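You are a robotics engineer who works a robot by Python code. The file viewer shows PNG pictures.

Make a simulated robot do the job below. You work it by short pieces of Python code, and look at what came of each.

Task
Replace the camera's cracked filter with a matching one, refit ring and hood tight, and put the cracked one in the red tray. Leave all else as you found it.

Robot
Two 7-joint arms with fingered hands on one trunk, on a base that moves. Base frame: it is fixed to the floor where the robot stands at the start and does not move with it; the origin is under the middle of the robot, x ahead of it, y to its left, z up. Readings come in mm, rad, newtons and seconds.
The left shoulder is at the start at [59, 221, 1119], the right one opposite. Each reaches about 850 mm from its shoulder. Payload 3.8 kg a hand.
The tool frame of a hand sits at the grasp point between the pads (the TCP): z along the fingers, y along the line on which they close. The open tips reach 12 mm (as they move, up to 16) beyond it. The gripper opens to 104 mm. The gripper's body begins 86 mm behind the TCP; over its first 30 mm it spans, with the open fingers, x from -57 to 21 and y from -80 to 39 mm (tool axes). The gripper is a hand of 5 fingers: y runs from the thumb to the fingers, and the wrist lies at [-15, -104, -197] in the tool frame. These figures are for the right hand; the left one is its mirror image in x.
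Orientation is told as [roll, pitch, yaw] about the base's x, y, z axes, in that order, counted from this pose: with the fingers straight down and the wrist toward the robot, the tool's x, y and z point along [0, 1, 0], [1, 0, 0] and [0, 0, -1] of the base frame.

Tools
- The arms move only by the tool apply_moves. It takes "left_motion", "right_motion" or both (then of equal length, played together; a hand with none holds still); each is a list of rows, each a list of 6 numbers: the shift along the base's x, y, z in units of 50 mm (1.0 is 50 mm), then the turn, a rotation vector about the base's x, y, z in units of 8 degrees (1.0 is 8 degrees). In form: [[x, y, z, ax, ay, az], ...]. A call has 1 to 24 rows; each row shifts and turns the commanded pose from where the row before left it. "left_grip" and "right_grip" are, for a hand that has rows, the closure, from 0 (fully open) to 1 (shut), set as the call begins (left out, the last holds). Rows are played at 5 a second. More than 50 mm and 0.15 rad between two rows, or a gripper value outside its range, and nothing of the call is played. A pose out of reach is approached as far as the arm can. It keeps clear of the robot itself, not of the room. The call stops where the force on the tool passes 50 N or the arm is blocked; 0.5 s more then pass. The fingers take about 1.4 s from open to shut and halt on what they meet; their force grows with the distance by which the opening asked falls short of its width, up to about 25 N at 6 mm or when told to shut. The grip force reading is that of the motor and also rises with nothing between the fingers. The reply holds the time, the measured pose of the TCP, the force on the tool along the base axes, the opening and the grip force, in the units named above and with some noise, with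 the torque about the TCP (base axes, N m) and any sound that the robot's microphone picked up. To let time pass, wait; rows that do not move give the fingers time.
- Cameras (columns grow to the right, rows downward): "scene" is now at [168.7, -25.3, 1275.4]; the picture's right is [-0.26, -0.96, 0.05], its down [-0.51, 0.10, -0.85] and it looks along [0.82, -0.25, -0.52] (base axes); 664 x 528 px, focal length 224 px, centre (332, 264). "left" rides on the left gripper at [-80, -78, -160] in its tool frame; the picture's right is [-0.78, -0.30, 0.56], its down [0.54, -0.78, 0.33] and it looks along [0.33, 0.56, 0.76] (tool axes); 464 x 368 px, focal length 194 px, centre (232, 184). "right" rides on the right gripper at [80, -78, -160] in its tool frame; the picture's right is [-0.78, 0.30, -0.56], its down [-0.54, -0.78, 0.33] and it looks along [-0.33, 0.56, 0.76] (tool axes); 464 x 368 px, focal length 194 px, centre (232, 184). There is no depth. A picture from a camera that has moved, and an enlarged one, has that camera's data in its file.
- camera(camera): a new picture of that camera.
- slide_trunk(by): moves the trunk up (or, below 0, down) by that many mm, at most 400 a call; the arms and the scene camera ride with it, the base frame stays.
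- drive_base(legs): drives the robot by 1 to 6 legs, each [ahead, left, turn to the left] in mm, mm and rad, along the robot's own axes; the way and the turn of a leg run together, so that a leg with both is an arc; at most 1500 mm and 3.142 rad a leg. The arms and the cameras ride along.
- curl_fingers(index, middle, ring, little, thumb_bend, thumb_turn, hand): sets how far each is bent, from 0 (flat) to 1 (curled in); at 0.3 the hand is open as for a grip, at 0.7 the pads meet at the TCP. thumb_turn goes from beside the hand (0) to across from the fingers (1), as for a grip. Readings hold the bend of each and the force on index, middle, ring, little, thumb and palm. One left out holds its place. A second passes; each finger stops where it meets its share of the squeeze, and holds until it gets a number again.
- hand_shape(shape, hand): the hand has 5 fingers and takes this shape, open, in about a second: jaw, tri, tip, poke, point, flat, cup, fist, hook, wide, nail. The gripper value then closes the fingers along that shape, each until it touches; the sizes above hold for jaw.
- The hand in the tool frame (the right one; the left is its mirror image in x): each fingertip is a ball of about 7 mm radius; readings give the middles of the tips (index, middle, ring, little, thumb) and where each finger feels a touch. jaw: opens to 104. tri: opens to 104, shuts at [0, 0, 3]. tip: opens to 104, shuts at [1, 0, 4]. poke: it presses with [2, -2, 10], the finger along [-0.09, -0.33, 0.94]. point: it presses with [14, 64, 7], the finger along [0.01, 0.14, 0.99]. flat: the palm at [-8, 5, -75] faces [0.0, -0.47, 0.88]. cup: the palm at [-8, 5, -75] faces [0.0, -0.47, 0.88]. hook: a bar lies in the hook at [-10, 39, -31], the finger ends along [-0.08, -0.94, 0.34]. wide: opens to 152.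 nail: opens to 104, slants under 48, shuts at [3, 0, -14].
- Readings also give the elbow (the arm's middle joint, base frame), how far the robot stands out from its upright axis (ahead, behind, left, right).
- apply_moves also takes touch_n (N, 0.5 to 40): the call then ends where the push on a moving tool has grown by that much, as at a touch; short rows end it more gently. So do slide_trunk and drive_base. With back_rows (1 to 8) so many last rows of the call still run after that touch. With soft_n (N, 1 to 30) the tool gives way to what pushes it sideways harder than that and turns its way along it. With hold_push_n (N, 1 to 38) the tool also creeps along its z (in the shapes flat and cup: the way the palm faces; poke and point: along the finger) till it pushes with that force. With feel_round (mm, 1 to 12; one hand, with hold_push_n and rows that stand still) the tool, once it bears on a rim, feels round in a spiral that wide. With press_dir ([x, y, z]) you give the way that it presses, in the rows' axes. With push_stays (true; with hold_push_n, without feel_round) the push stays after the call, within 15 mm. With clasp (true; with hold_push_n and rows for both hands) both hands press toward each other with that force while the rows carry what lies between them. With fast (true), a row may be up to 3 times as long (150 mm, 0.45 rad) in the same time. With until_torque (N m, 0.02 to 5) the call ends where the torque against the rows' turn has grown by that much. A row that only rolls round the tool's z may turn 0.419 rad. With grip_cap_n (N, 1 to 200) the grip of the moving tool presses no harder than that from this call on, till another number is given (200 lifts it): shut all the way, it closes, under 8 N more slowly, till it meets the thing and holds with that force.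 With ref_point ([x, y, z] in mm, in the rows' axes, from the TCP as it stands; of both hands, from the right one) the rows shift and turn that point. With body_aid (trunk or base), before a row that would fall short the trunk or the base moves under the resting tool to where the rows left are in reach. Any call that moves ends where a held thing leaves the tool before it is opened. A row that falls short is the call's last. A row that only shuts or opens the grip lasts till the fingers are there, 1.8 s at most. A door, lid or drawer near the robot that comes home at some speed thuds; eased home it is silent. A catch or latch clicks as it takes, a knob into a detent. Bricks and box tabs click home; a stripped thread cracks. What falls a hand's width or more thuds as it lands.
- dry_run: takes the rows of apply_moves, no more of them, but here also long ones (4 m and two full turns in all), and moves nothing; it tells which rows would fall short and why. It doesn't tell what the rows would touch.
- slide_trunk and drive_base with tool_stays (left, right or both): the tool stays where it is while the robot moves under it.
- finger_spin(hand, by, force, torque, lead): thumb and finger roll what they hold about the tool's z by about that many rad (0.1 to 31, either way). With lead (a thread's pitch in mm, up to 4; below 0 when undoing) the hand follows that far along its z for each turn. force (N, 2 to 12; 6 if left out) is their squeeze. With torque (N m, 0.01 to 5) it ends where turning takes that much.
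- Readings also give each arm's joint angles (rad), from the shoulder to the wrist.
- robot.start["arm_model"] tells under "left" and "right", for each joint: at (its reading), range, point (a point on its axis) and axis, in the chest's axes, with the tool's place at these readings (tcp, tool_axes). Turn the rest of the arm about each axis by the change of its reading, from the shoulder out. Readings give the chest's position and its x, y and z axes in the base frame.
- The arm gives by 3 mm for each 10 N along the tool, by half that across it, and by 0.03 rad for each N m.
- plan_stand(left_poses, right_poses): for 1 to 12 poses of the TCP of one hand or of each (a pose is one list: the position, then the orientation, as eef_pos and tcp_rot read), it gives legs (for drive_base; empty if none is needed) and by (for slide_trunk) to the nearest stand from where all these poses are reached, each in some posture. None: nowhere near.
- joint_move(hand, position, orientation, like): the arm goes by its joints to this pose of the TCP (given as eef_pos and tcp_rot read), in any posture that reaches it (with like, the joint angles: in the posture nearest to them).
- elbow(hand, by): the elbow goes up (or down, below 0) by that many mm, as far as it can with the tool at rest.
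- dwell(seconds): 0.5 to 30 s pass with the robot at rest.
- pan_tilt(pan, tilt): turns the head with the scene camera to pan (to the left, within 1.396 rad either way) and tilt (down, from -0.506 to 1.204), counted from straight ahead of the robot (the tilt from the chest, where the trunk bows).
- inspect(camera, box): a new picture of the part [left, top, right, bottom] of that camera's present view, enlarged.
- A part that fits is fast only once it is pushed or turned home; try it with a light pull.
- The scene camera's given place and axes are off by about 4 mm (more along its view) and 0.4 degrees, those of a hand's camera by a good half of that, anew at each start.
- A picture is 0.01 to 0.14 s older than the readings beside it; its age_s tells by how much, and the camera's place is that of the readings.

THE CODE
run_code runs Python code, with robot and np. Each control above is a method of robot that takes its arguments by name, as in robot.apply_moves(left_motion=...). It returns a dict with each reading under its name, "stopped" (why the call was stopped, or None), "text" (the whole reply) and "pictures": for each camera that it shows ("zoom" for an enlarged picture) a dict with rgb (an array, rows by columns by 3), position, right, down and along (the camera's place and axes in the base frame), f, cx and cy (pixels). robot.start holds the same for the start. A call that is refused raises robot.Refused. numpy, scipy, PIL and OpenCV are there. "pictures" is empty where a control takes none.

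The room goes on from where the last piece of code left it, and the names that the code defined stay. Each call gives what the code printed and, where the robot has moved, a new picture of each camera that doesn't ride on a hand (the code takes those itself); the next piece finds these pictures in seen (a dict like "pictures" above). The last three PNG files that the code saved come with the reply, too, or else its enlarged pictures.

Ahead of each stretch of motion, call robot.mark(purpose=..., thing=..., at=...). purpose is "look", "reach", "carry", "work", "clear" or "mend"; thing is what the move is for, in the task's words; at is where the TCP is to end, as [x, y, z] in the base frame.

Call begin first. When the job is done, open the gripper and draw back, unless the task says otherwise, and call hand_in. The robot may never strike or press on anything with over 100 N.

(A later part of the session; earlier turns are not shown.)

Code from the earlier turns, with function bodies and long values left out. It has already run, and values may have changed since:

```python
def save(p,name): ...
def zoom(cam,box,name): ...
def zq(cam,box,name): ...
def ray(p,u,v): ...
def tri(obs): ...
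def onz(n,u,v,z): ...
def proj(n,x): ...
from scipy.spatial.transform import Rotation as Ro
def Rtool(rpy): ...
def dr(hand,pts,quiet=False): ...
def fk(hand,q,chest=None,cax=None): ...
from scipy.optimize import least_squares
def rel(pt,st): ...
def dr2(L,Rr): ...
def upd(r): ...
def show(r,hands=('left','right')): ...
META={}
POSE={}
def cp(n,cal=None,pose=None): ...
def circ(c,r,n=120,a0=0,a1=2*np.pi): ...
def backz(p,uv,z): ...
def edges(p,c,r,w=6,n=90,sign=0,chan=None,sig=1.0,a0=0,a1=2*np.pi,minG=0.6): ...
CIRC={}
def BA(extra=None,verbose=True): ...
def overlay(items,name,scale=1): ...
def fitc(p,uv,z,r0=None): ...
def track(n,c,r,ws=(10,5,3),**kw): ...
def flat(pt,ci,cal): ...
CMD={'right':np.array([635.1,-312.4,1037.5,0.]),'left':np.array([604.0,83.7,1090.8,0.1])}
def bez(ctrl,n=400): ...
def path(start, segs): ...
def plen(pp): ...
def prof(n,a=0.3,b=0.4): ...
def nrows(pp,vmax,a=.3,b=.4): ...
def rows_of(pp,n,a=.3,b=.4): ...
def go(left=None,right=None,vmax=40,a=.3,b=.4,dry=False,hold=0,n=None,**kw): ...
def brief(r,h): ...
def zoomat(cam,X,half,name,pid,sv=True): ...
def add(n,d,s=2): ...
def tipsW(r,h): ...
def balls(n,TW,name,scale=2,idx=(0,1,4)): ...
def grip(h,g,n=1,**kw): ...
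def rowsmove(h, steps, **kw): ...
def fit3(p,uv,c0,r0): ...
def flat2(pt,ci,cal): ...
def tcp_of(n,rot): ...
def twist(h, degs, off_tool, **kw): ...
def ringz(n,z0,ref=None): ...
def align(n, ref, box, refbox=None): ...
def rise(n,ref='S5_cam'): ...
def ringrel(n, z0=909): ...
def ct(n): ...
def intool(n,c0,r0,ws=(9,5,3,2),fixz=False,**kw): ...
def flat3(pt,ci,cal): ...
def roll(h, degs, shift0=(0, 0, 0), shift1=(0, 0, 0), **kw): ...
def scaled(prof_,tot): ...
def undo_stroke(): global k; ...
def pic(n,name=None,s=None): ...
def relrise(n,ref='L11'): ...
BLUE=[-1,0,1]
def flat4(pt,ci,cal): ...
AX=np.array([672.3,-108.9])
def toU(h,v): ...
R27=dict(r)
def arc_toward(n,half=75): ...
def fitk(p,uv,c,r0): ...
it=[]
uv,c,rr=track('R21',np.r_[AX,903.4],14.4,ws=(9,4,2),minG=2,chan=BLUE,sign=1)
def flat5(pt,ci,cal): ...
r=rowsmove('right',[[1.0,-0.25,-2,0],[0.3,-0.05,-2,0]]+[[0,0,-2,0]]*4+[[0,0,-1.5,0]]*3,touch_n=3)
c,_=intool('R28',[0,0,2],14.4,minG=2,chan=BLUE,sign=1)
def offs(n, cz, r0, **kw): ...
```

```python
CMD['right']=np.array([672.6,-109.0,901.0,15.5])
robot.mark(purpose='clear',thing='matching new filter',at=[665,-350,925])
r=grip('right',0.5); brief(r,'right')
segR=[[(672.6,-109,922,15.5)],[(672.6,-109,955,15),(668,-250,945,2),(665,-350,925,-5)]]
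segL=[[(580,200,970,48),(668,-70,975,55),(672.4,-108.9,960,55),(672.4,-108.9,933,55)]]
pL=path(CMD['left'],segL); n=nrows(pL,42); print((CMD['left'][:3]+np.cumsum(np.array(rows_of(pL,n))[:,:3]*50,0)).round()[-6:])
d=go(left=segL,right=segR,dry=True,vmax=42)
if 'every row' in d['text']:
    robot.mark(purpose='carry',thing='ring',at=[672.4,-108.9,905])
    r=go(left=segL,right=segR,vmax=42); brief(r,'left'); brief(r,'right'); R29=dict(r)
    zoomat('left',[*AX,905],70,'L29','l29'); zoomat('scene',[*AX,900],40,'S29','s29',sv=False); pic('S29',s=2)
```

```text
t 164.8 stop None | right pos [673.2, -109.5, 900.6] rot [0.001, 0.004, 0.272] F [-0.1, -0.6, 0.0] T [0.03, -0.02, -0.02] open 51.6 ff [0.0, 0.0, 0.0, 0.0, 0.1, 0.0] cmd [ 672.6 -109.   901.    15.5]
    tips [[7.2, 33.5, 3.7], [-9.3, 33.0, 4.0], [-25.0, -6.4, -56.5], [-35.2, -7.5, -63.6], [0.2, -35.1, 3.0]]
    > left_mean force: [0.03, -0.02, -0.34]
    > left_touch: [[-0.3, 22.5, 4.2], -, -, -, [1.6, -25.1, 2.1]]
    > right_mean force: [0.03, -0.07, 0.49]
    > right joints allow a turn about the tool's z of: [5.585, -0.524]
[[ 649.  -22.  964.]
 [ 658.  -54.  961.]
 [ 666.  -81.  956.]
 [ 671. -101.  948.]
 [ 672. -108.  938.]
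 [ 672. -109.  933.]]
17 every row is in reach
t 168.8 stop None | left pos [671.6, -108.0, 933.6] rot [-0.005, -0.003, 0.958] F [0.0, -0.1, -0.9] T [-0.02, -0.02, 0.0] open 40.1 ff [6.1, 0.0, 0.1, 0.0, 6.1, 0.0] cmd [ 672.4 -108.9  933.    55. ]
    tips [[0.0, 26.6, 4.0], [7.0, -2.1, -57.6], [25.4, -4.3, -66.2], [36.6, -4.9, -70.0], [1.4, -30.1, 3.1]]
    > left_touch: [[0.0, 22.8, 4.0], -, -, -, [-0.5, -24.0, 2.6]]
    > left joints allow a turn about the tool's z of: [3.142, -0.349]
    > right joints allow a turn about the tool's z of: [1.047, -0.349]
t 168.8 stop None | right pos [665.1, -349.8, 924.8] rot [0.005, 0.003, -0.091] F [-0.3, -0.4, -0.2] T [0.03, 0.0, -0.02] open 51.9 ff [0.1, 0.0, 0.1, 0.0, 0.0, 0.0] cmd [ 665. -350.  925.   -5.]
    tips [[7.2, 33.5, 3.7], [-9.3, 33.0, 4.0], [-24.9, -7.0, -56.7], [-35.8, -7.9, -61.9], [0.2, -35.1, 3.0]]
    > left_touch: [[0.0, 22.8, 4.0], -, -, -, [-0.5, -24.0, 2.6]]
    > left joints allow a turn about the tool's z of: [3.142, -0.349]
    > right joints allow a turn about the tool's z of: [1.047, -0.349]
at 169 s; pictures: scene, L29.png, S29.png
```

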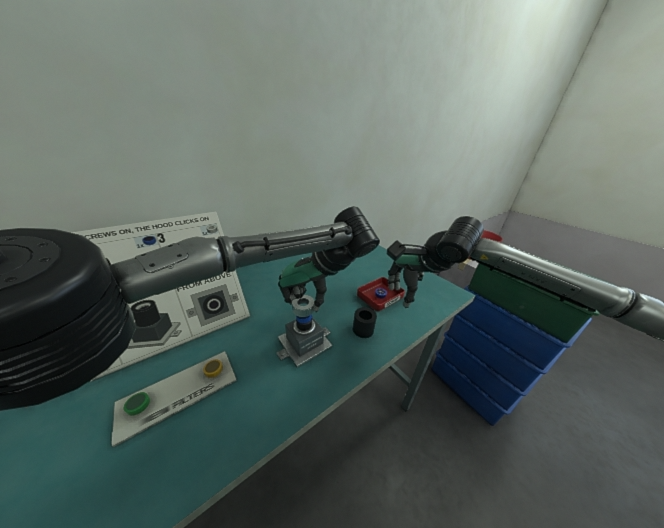

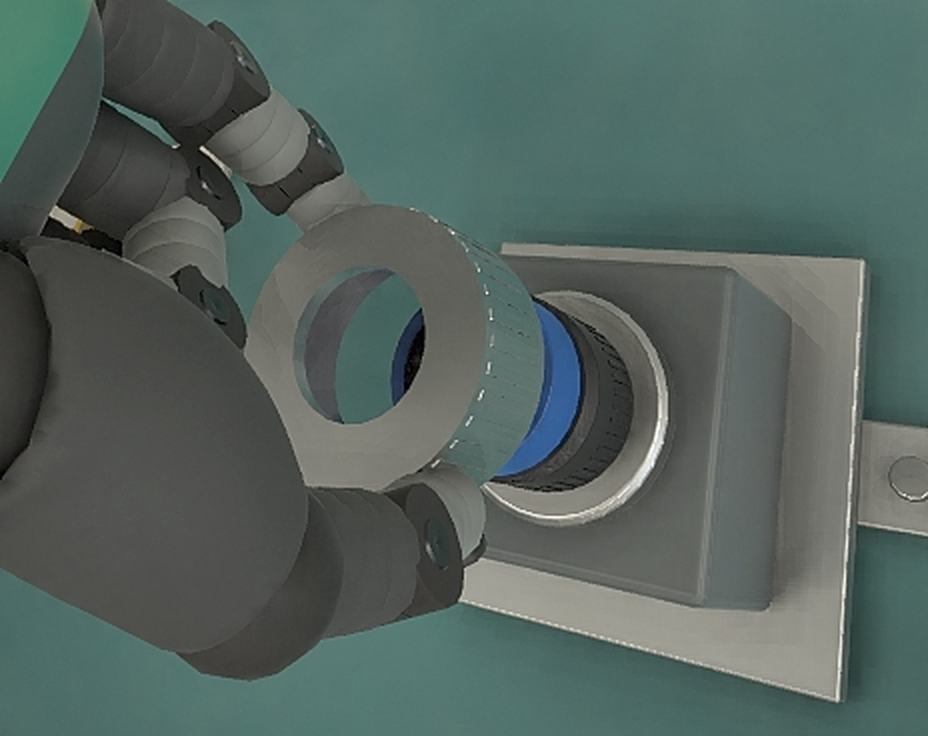

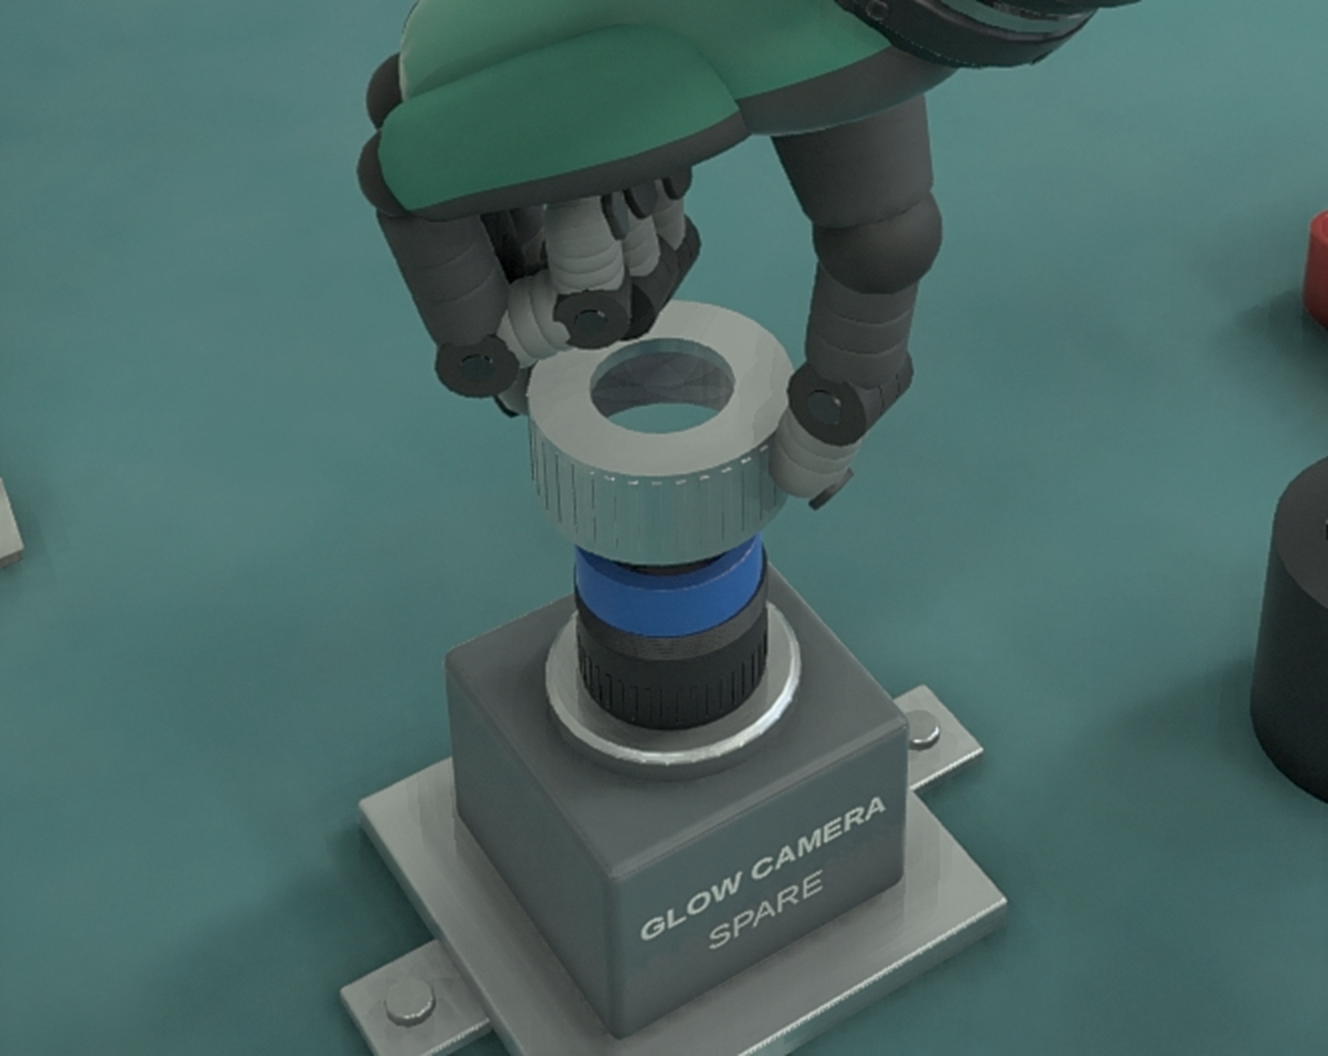

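```python
add('L29',dict(BL=(502,243),BR=(865,260),FR=(841,702),boltr=(910,478)))
add('L19',dict(BL=(500,246),BR=(868,263),FR=(843,709)))
add('S29',dict(BL=(358,805),FR=(1007,901),boltl=(409,998),boltr=(923,728)))
def basefit(n,half=70):
    p=cp(n); c=CIRC['base']['c'].copy()
    for w in (9,5,3):
        uv=edges(p,c,18.4,w=w,n=50,sign=1,minG=4,**arc_toward(n,half)); c[:2]=fitk(p,uv,c,18.4)
    X=backz(p,uv,c[2])[:,:2]; return uv[np.abs(np.linalg.norm(X-c[:2],axis=1)-18.4)<.5],c
for n in ['L29','S29','L19']:
    uv,c=basefit(n,60); CIRC['base']['obs'][n]=uv; print(n,len(uv),c.round(2))
BA(flat5,verbose=False); print({k_:CIRC[k_]['c'].round(2) for k_ in ['hood','base','ringi']})
def tiltfit(names,c0,radii,**kw):
    # a tilted flat annulus seen in several pictures
    obs=[]
    for n in names:
        p=cp(n)
        for r0 in radii:
            c=np.array(c0,float)
            for w in (7,4,2.5):
                uv=edges(p,c,r0,w=w,**kw); c[:2]=fitk(p,uv,c,r0)
            X=backz(p,uv,c[2])[:,:2]; uv=uv[np.abs(np.linalg.norm(X-c[:2],axis=1)-r0)<.7]; obs.append((p,uv,r0,n))
    def f(x):
        nn=np.array([x[3],x[4],1]); nn/=np.linalg.norm(nn); R=[]
        for p,uv,r0,_ in obs:
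            d=p['along']+np.outer((uv[:,0]-p['cx'])/p['f'],p['right'])+np.outer((uv[:,1]-p['cy'])/p['f'],p['down'])
            t=((x[:3]-p['position'])@nn)/(d@nn); X=p['position']+d*t[:,None]; R.append(np.linalg.norm(X-x[:3],axis=1)-r0)
        return np.concatenate(R)
    o=least_squares(f,np.r_[c0,0,0],loss='cauchy',f_scale=.12,x_scale=[1,1,1,.03,.03])
    return o.x[:3].round(2),np.degrees(o.x[3:]).round(1),obs
c,tl,obs=tiltfit(['L29','S29'],[671.5,-108,939],[13.3,24.45],minG=1.0); print(c,tl)
overlay([(n,[(c,13.3),(c,24.45)],np.vstack([o[1] for o in obs if o[3]==n])) for n in ['L29','S29']],'ov.png')
print(tiltfit(['L6_cam','S6_cam'],[672.4,-108.9,907],[13.3,24.45],minG=1.0)[:2])
print(tcp_of('L29',R29['left_tcp_rot']))
```

```text
L29 50 [ 672.39 -109.2   866.09]
S29 50 [ 672.39 -108.99  866.09]
L19 50 [ 671.57 -109.62  866.09]
{'hood': array([ 672.42, -109.15,  915.32]), 'base': array([ 672.47, -109.13,  866.04]), 'ringi': array([ 672.48, -109.24,  906.85])}
[ 670.31 -108.15  939.96] [0.  0.3]
(array([ 672.59, -109.22,  906.73]), array([-0.2, -0. ]))
(array([ 672.25064152, -108.14742625,  932.8367231 ]), array([-0.1874439 , -0.01147099,  0.10115977]))
at 169 s; pictures: ov.png
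```

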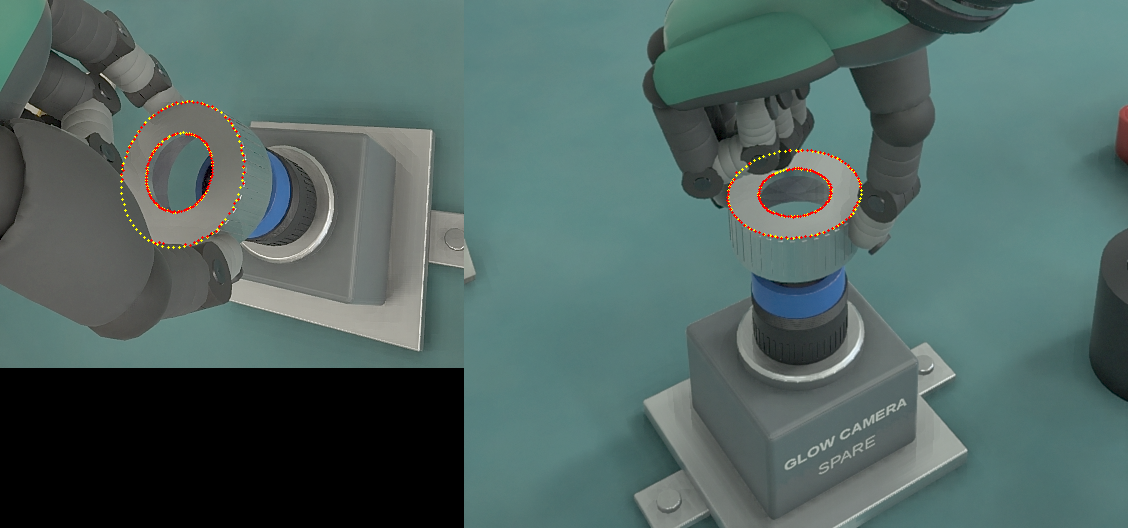

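```python
AX=np.array([672.5,-109.2])
r=rowsmove('left',[[0.9,-0.45,-3,0],[0.9,-0.45,-4.5,0],[0.35,-0.15,-4.5,0],[0,0,-4,0],[0,0,-4,0],[0,0,-3.5,0],[0,0,-3,0],[0,0,-2,0],[0,0,-1.5,0],[0,0,-1.5,0],[0,0,-1.5,0]],touch_n=2.5,left_grip=1.0,grip_cap_n=12); brief(r,'left'); R30=dict(r)
zoomat('left',[*AX,897],70,'L30','l30'); zoomat('scene',[*AX,895],40,'S30','s30',sv=False); pic('S30',s=2)
def reg(n,half=60):
    # register picture n sideways on the barrel's foot (for scene pictures this takes out the pose noise)
    uv,c=basefit(n,half); d=CIRC['base']['c']-c; q=POSE.get(META[n][1],np.zeros(6)).copy(); q[:3]+=d; POSE[META[n][1]]=q; return d.round(2)
def ringtop(n,z0=909):
    reg(n); p=cp(n); c=np.r_[AX,z0]
    for w in (7,4,2):
        uv=edges(p,c,13.3,w=w,minG=2,sign=1); c[:2]=fitk(p,uv,c,13.3)
    d=c-p['position']; t=((CIRC['base']['c'][:2]-p['position'][:2])@d[:2])/(d[:2]@d[:2]); X=p['position']+t*d
    return round(float(X[2]),2),round(float(np.linalg.norm(X[:2]-CIRC['base']['c'][:2])),2)
for n in ['S5_cam','S6_cam','S9_cam','S11','S12','S13','S14','S15','S16','S17','S18','S30']: print(n,ringtop(n))
```

```text
t 171.4 stop stopped in row 11 (left hand): the force on the tool changed by as much as was asked; the commanded pose now lies on the row's line, as far along as the tool got | left pos [673.8, -110.0, 904.5] rot [-0.005, -0.002, 0.958] F [0.2, 0.4, -1.5] T [-0.01, 0.01, 0.03] open 40.3 ff [11.8, 0.0, 0.0, 0.0, 11.4, 0.0] cmd [ 673.8 -110.   904.5   54.9]
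    tips [[1.4, 26.2, 3.4], [7.9, -1.6, -58.9], [25.4, -4.3, -66.2], [36.6, -4.9, -70.0], [1.2, -29.0, 3.6]]
    > left_touch: [[0.9, 22.3, 4.0], -, -, -, [1.1, -23.8, 3.0]]
    > left joints allow a turn about the tool's z of: [3.142, -0.349]
    > stopped in row 11 (left hand): the force on the tool changed by as much as was asked; the commanded pose now lies on the row's line, as far along as the tool got
S5_cam (906.87, 0.03)
S6_cam (906.88, 0.02)
S9_cam (907.9, 0.02)
S11 (908.32, 0.01)
S12 (908.75, 0.0)
S13 (909.11, 0.01)
S14 (909.46, 0.02)
S15 (909.85, 0.0)
S16 (910.28, 0.02)
S17 (910.62, 0.02)
S18 (912.05, 0.17)
S30 (910.85, 0.02)
at 171 s; pictures: scene, L30.png, S30.png
```

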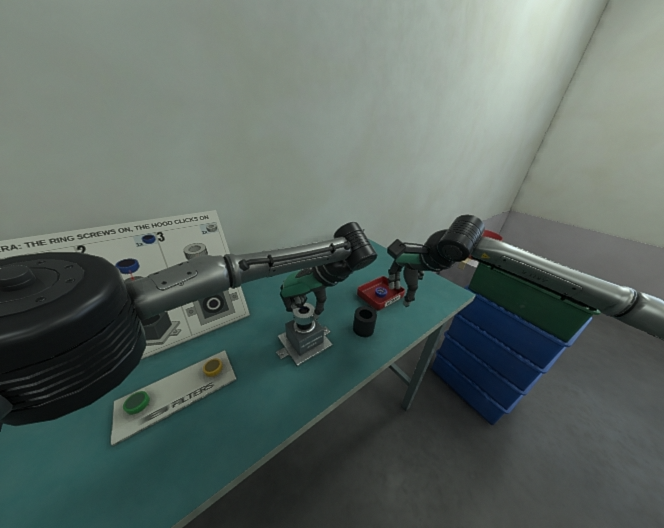

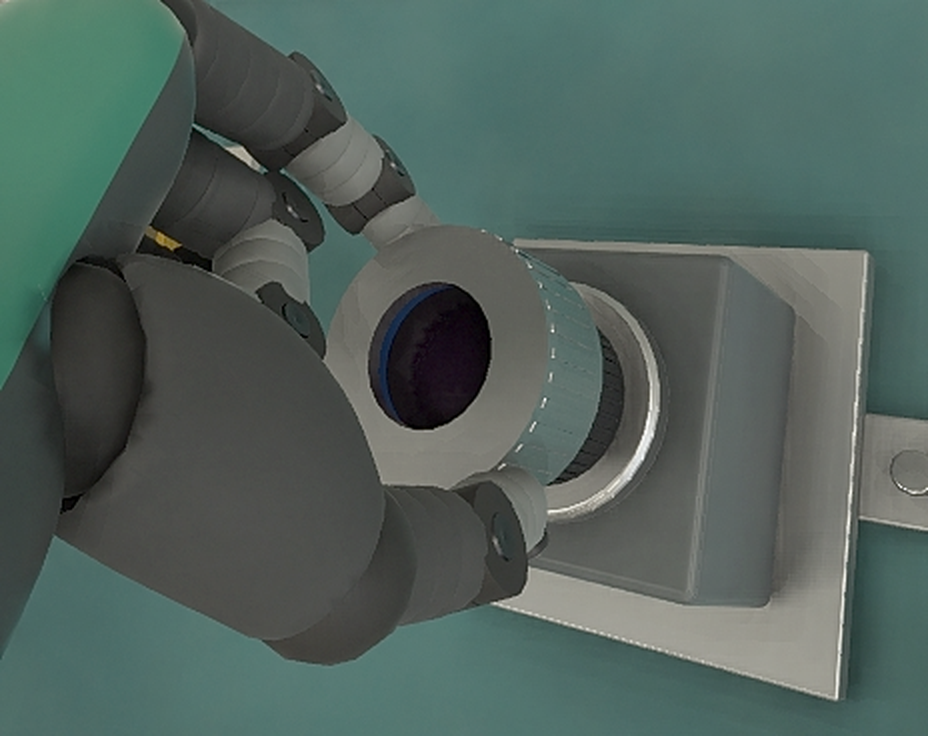

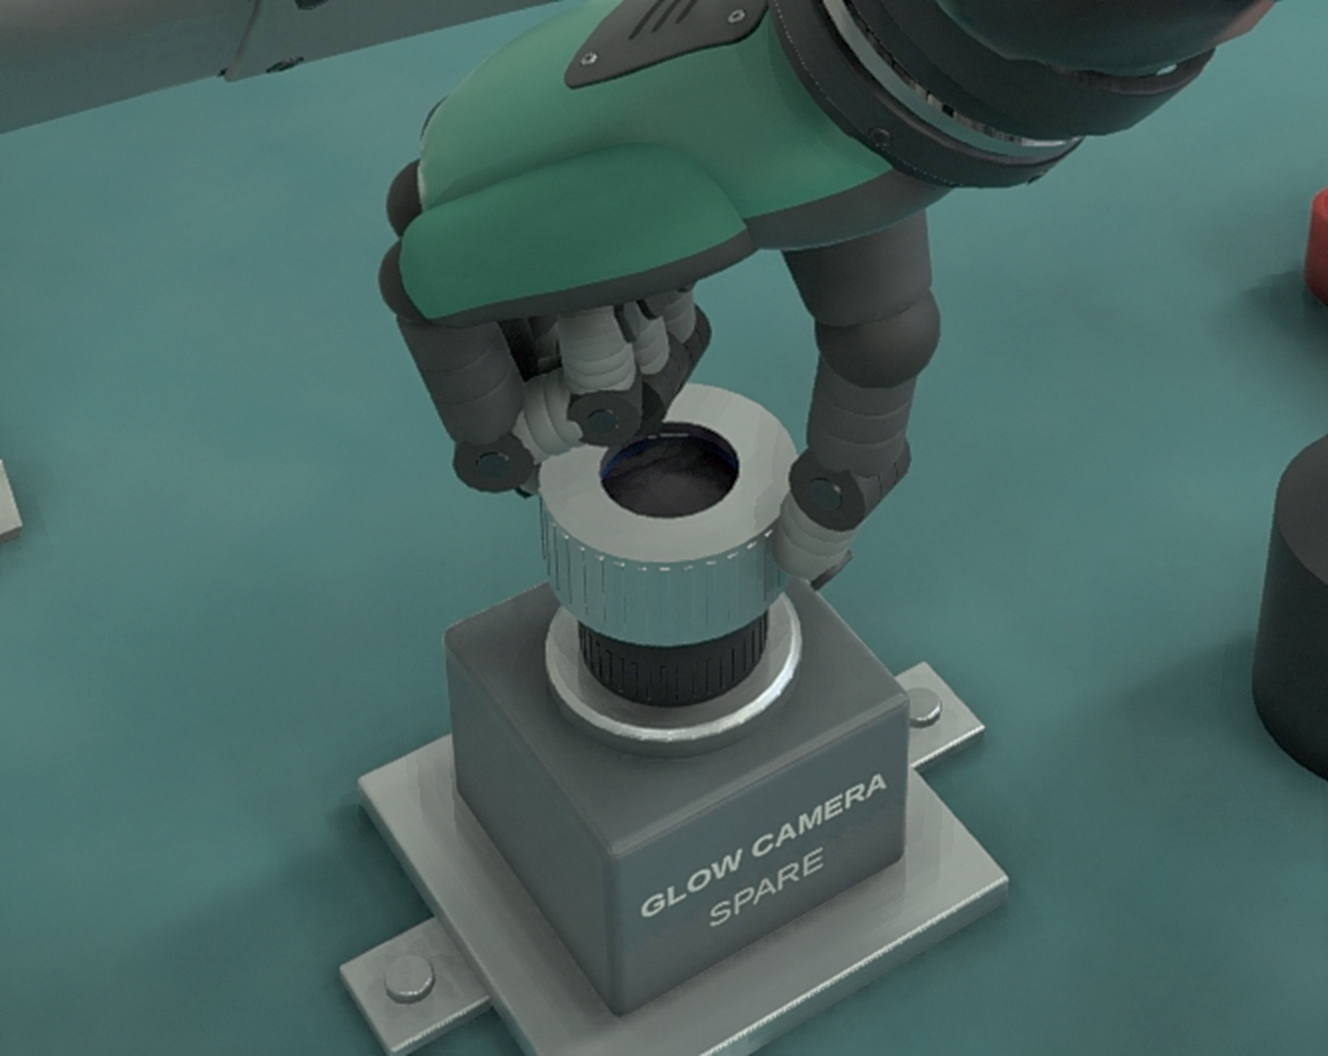

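```python
CMD['left']=np.array([673.9,-109.3,904.4,55.])
robot.mark(purpose='work',thing='ring',at=[*AX,901])
degs=[-2,-5]+[-8.4]*17+[-6,-4.2]
rows=[[0.,0.,(-0.4 if i<2 else -0.03)/50,0.,0.,d/8] for i,d in enumerate(degs)]
ref=np.array([-1.4,0.1,0.])
r=upd(robot.apply_moves(left_motion=rows,ref_point=[float(v) for v in ref],until_torque=0.2))
tot=sum(degs) if not r['stopped'] else np.degrees(r['left_tcp_rot'][2])-55
CMD['left'][:3]+=ref-Ro.from_euler('z',tot,degrees=True).apply(ref)+[0,0,-1.37]; CMD['left'][3]+=tot
brief(r,'left')
zoomat('left',[*AX,897],55,'L31','l31'); zoomat('scene',[*AX,895],40,'S31','s31',sv=False); pic('S31',s=2)
try: print(ringtop('S31',910))
except Exception as e: print(e)
```

```text
t 176.0 stop None | left pos [671.3, -110.7, 903.9] rot [-0.007, -0.007, -1.839] F [1.4, 2.9, 1.2] T [0.06, -0.03, 0.03] open 40.4 ff [10.3, 0.0, 0.0, 0.1, 13.1, 0.1] cmd [ 671.2 -109.6  903.  -105. ]
    tips [[1.4, 26.3, 3.8], [7.9, -1.6, -58.9], [25.4, -4.3, -66.2], [36.6, -4.9, -70.0], [0.9, -29.6, 3.1]]
    > left_touch: [[0.8, 21.6, 3.9], -, -, -, [1.4, -25.1, 2.8]]
    > left joints allow a turn about the tool's z of: [0.349, -3.142]
(910.39, 0.02)
at 176 s; pictures: scene, L31.png, S31.png
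```

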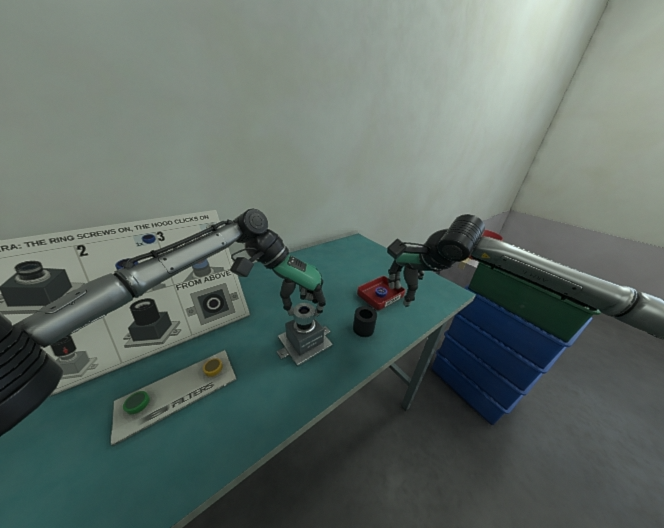

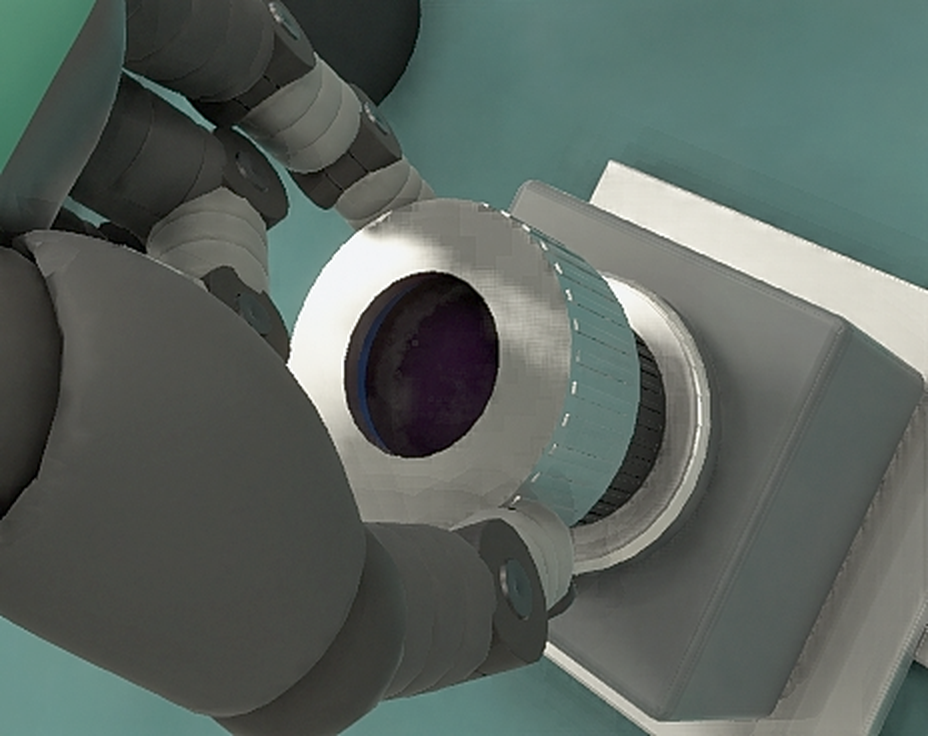

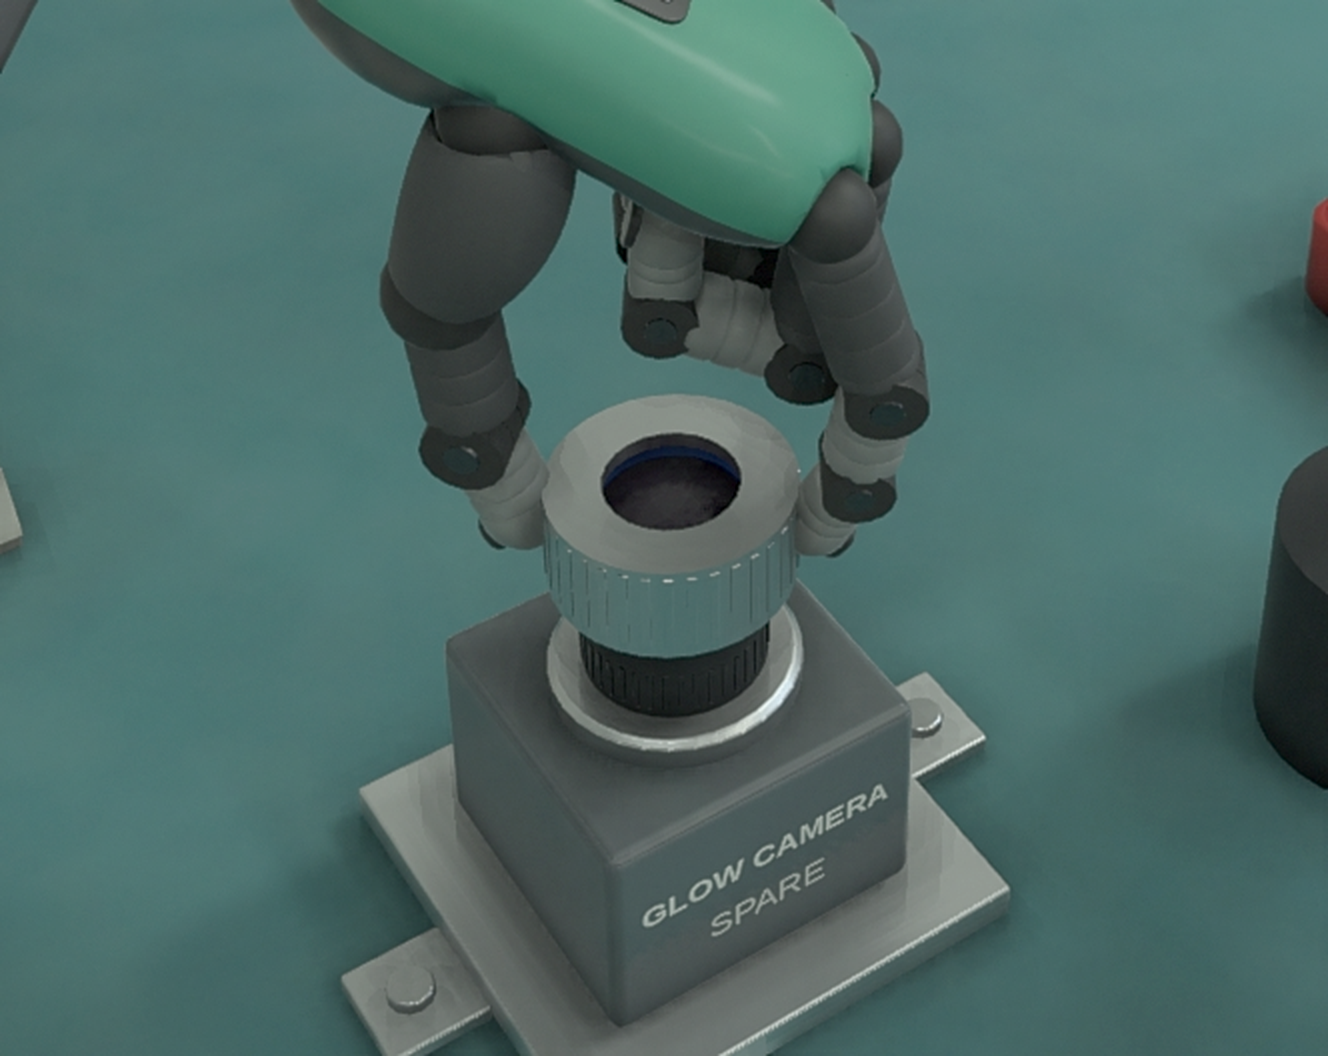

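```python
BACK=[1,4,14,23,23,23,23,23,17,7,2]; FWD=[0.5,1,2,6,13,19,22,22,22,20,16,10,5,1.5]
H=[910.39]; k=32; ZT=906.87
CMD['left']=np.array([671.2,-110.0,903.1,-105.])
def do_stroke(total=160,prof_=None,cap=12,y0=55,**kw):
    global k
    z=H[-1]-7.3
    r=roll('left',scaled(BACK,y0-CMD['left'][3]),shift1=np.r_[AX,z]-CMD['left'][:3],left_grip=0.45)
    if r['stopped']: brief(r,'left'); return None
    r=roll('left',scaled(prof_ or FWD,-total),shift1=(0,0,-total/360),left_grip=1.0,grip_cap_n=cap,**kw); brief(r,'left')
    zoomat('scene',[*AX,895],40,f'S{k}',f's{k}',sv=False); q=ringtop(f'S{k}',H[-1]-.4); H.append(q[0]); print('top',q,'left to seat',round(q[0]-ZT,2)); k+=1
    return r
for i in range(4):
    r=do_stroke()
    if r is None or r['stopped'] or not(0.25<H[-2]-H[-1]<0.6) or abs(r['left_wrist_torque'][2])>.15: break
pic(f'S{k-1}',s=2); print(H)
```

```text
t 181.8 stop None | left pos [672.1, -110.0, 902.5] rot [-0.01, -0.007, -1.829] F [1.3, 1.5, 0.7] T [0.04, -0.02, 0.04] open 39.6 ff [10.7, 0.0, 0.0, 0.0, 12.1, 0.1] cmd [ 672.5 -109.2  902.6 -105. ]
    tips [[0.4, 27.0, 4.3], [8.9, -1.8, -58.9], [25.3, -3.1, -65.8], [36.6, -6.2, -71.5], [1.5, -29.2, 3.0]]
    > left_touch: [[0.7, 22.3, 3.6], -, -, -, [0.8, -23.8, 3.1]]
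    > left joints allow a turn about the tool's z of: [0.349, -3.142]
top (909.99, 0.02) left to seat 3.12
t 187.6 stop None | left pos [673.4, -109.0, 901.8] rot [0.0, -0.004, -1.83] F [0.4, 3.7, 0.0] T [-0.06, -0.02, 0.07] open 42.0 ff [9.9, 0.1, 0.0, 0.0, 12.4, 0.0] cmd [ 672.5 -109.2  902.2 -105. ]
    tips [[-0.2, 29.8, 4.0], [8.8, -2.8, -59.4], [25.0, -4.2, -66.2], [36.5, -4.5, -70.8], [-0.3, -28.4, 2.8]]
    > left_touch: [[-0.9, 24.9, 3.9], -, -, -, [-0.2, -22.5, 2.5]]
    > left joints allow a turn about the tool's z of: [0.349, -3.142]
top (909.6, 0.04) left to seat 2.73
t 193.8 stop None | left pos [672.2, -109.3, 903.0] rot [-0.008, 0.002, -1.835] F [-0.3, 0.3, 0.1] T [0.0, 0.0, 0.07] open 40.0 ff [11.3, 0.0, 0.0, 0.0, 11.3, 0.1] cmd [ 672.5 -109.2  901.9 -105. ]
    tips [[0.8, 27.2, 4.4], [9.4, -3.0, -58.8], [25.1, -5.0, -65.1], [37.0, -5.7, -71.1], [-0.4, -29.7, 3.0]]
    > left_touch: [[1.0, 22.9, 4.1], -, -, -, [0.5, -24.4, 2.7]]
    > left joints allow a turn about the tool's z of: [0.349, -3.142]
top (909.22, 0.01) left to seat 2.35
t 199.8 stop None | left pos [672.2, -109.8, 903.5] rot [-0.007, -0.008, -1.828] F [-1.6, 0.5, 0.5] T [-0.04, 0.02, 0.04] open 41.7 ff [11.2, 0.1, 0.1, 0.0, 11.4, 0.1] cmd [ 672.5 -109.2  901.5 -105. ]
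    tips [[-0.2, 27.4, 5.0], [8.7, -3.6, -58.5], [25.3, -3.6, -66.2], [37.0, -5.5, -69.5], [-0.3, -29.3, 2.9]]
    > left_touch: [[-1.1, 23.3, 3.8], -, -, -, [0.2, -24.4, 2.5]]
    > left joints allow a turn about the tool's z of: [0.349, -3.142]
top (908.78, 0.0) left to seat 1.91
[910.39, 909.99, 909.6, 909.22, 908.78]
at 200 s; pictures: scene, S35.png
```

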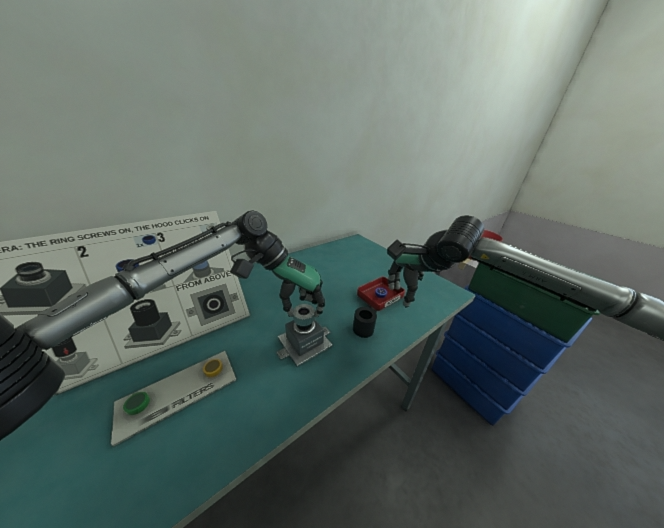

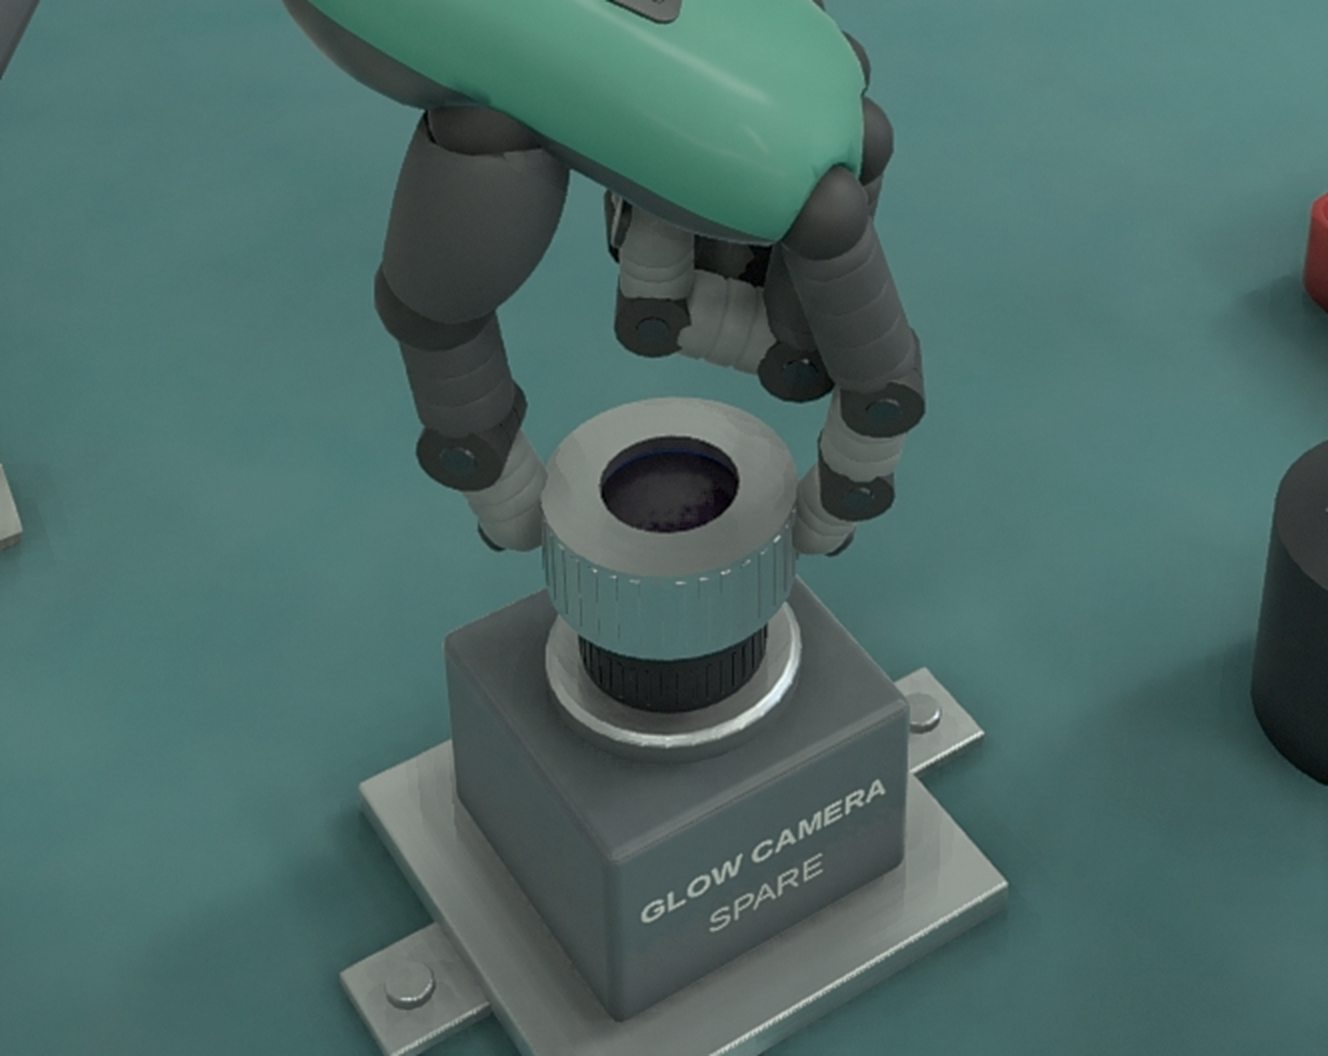

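```python
for i in range(4):
    if H[-1]-ZT<0.6: break
    r=do_stroke()
    if r is None or r['stopped'] or not(0.25<H[-2]-H[-1]<0.6) or abs(r['left_wrist_torque'][2])>.15: break
pic(f'S{k-1}',s=2); print(H)
```

```text
t 205.5 stop None | left pos [672.0, -110.4, 901.7] rot [-0.009, -0.008, -1.831] F [-0.2, -0.8, -0.3] T [-0.01, 0.01, 0.03] open 41.1 ff [11.5, 0.0, 0.0, 0.1, 11.3, 0.1] cmd [ 672.5 -109.2  901.  -105. ]
    tips [[-0.4, 27.0, 3.7], [8.9, -3.0, -59.0], [24.8, -5.5, -65.4], [36.9, -4.6, -71.1], [-1.1, -28.6, 3.3]]
    > left_touch: [[-0.2, 23.1, 3.7], -, -, -, [0.0, -24.2, 2.5]]
    > left joints allow a turn about the tool's z of: [0.349, -3.142]
top (908.36, 0.01) left to seat 1.49
t 211.4 stop None | left pos [672.7, -110.0, 903.0] rot [-0.008, -0.005, -1.832] F [-0.7, -0.8, 1.5] T [-0.04, -0.01, 0.07] open 39.8 ff [12.0, 0.0, 0.0, 0.0, 10.7, 0.1] cmd [ 672.5 -109.2  900.6 -105. ]
    tips [[-0.1, 26.5, 3.5], [8.9, -2.5, -58.4], [25.4, -5.4, -65.2], [35.9, -6.0, -69.7], [-0.3, -29.2, 2.8]]
    > left_touch: [[-0.2, 22.9, 3.9], -, -, -, [-0.6, -24.0, 3.6]]
    > left joints allow a turn about the tool's z of: [0.349, -3.142]
top (907.93, 0.01) left to seat 1.06
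t 217.3 stop None | left pos [673.0, -109.9, 901.7] rot [-0.003, -0.004, -1.83] F [1.2, 0.0, 1.0] T [0.01, -0.02, 0.04] open 41.4 ff [11.1, 0.0, 0.0, 0.0, 11.2, 0.0] cmd [ 672.5 -109.2  900.2 -105. ]
    tips [[1.0, 26.6, 3.9], [8.7, -2.2, -58.9], [24.7, -4.7, -64.8], [37.0, -5.4, -70.1], [0.8, -28.8, 3.7]]
    > left_touch: [[1.7, 23.1, 3.8], -, -, -, [0.2, -23.7, 3.2]]
    > left joints allow a turn about the tool's z of: [0.349, -3.142]
top (907.53, 0.01) left to seat 0.66
t 223.3 stop None | left pos [673.0, -109.6, 901.6] rot [-0.005, 0.0, -1.835] F [0.0, -0.1, 0.0] T [-0.04, 0.01, 0.02] open 41.0 ff [11.5, 0.1, 0.0, 0.0, 11.3, 0.1] cmd [ 672.5 -109.2  899.8 -105. ]
    tips [[0.7, 27.4, 3.6], [9.1, -2.6, -57.4], [24.9, -5.2, -65.3], [36.9, -5.6, -71.5], [-0.9, -28.6, 2.7]]
    > left_touch: [[1.4, 23.8, 4.5], -, -, -, [0.1, -23.9, 1.9]]
    > left joints allow a turn about the tool's z of: [0.349, -3.142]
top (907.12, 0.01) left to seat 0.25
[910.39, 909.99, 909.6, 909.22, 908.78, 908.36, 907.93, 907.53, 907.12]
at 223 s; pictures: scene, S39.png
```

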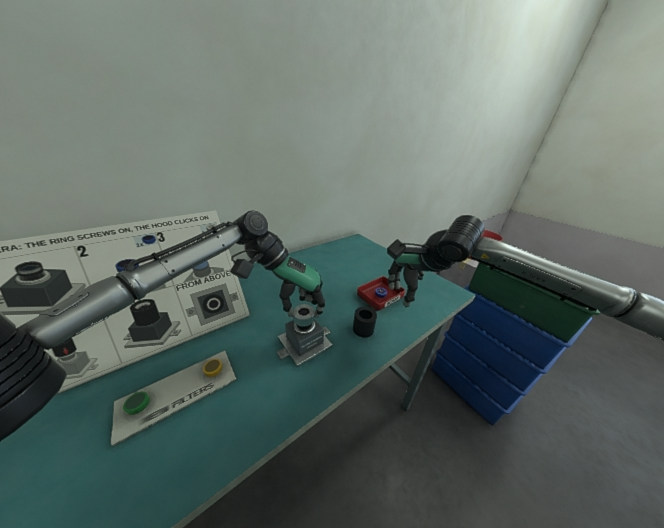

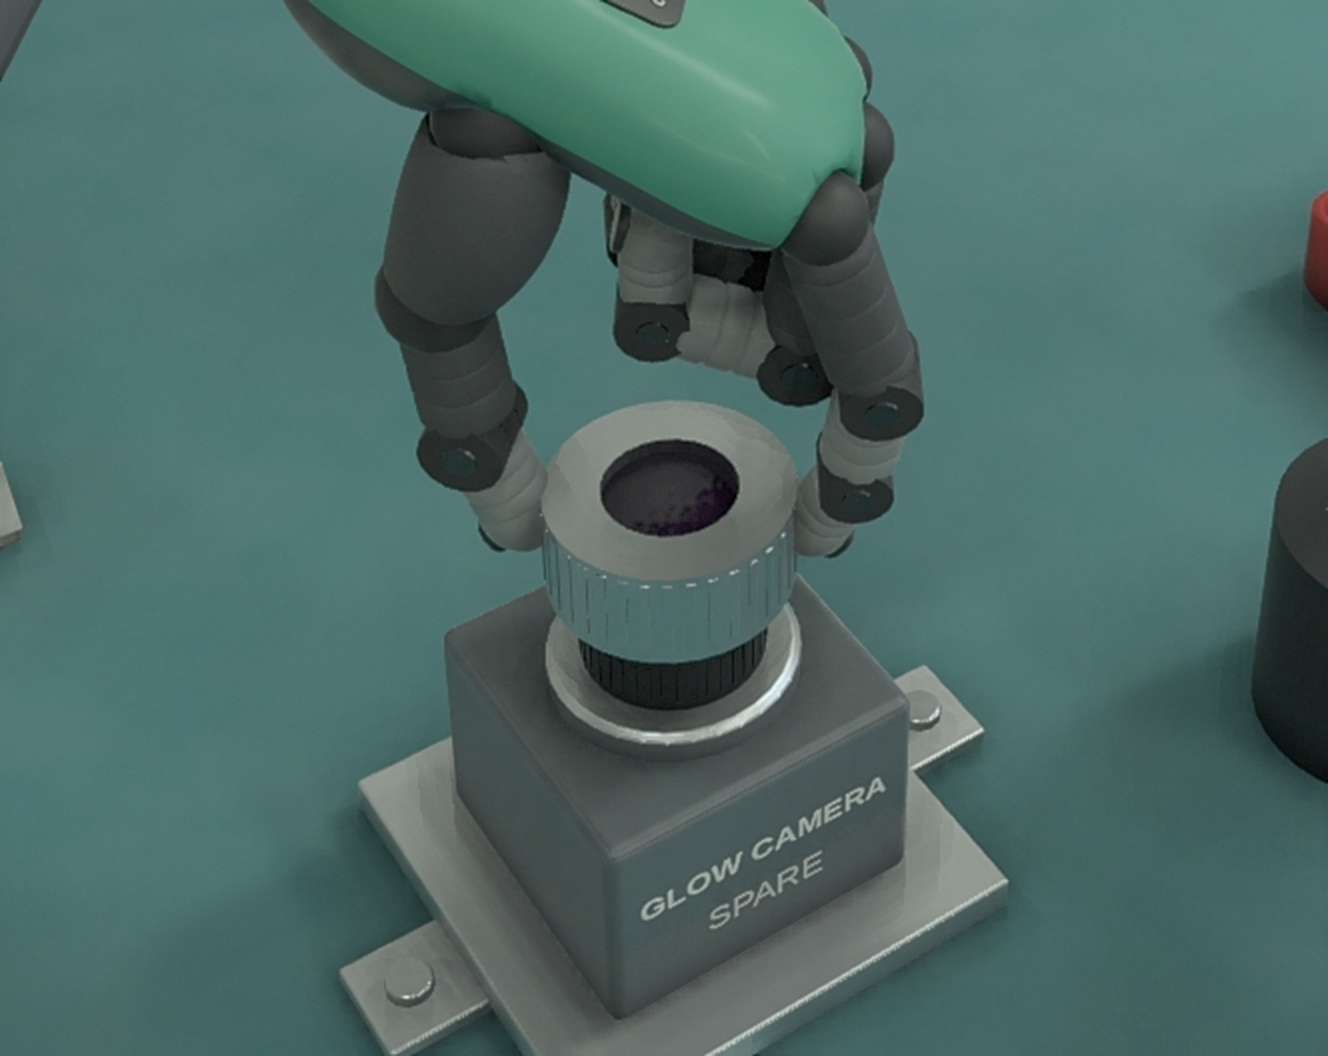

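```python
z=H[-1]-6.8
r=roll('left',scaled(BACK,45-CMD['left'][3]),shift1=np.r_[AX,z]-CMD['left'][:3],left_grip=0.45)
degs=[-0.3,-0.5,-1,-3,-7,-10,-11,-10,-9,-7,-6,-5,-4,-4]+[-3.5]*10
r=rowsmove('left',[[0,0,0,d] for d in degs],left_grip=1.0,grip_cap_n=200,until_torque=0.3); brief(r,'left')
zoomat('scene',[*AX,895],40,'S40','s40',sv=False); print(ringtop('S40',907)); pic('S40',s=2)
```

```text
t 231.3 stop None | left pos [674.3, -109.8, 901.3] rot [-0.002, -0.006, -1.185] F [2.7, 1.0, 0.4] T [0.02, -0.03, 0.1] open 35.6 ff [25.2, 0.1, 0.0, 0.0, 24.7, 0.0] cmd [ 672.5 -109.2  900.3  -67.8]
    tips [[1.2, 26.6, 3.8], [8.0, -2.1, -58.3], [24.7, -3.9, -65.7], [37.7, -5.0, -71.7], [-1.0, -27.8, 2.8]]
    > left_touch: [[0.5, 22.2, 4.3], -, -, -, [-1.1, -23.8, 2.0]]
    > left joints allow a turn about the tool's z of: [1.047, -2.443]
(906.84, 0.02)
at 231 s; pictures: scene, S40.png
```

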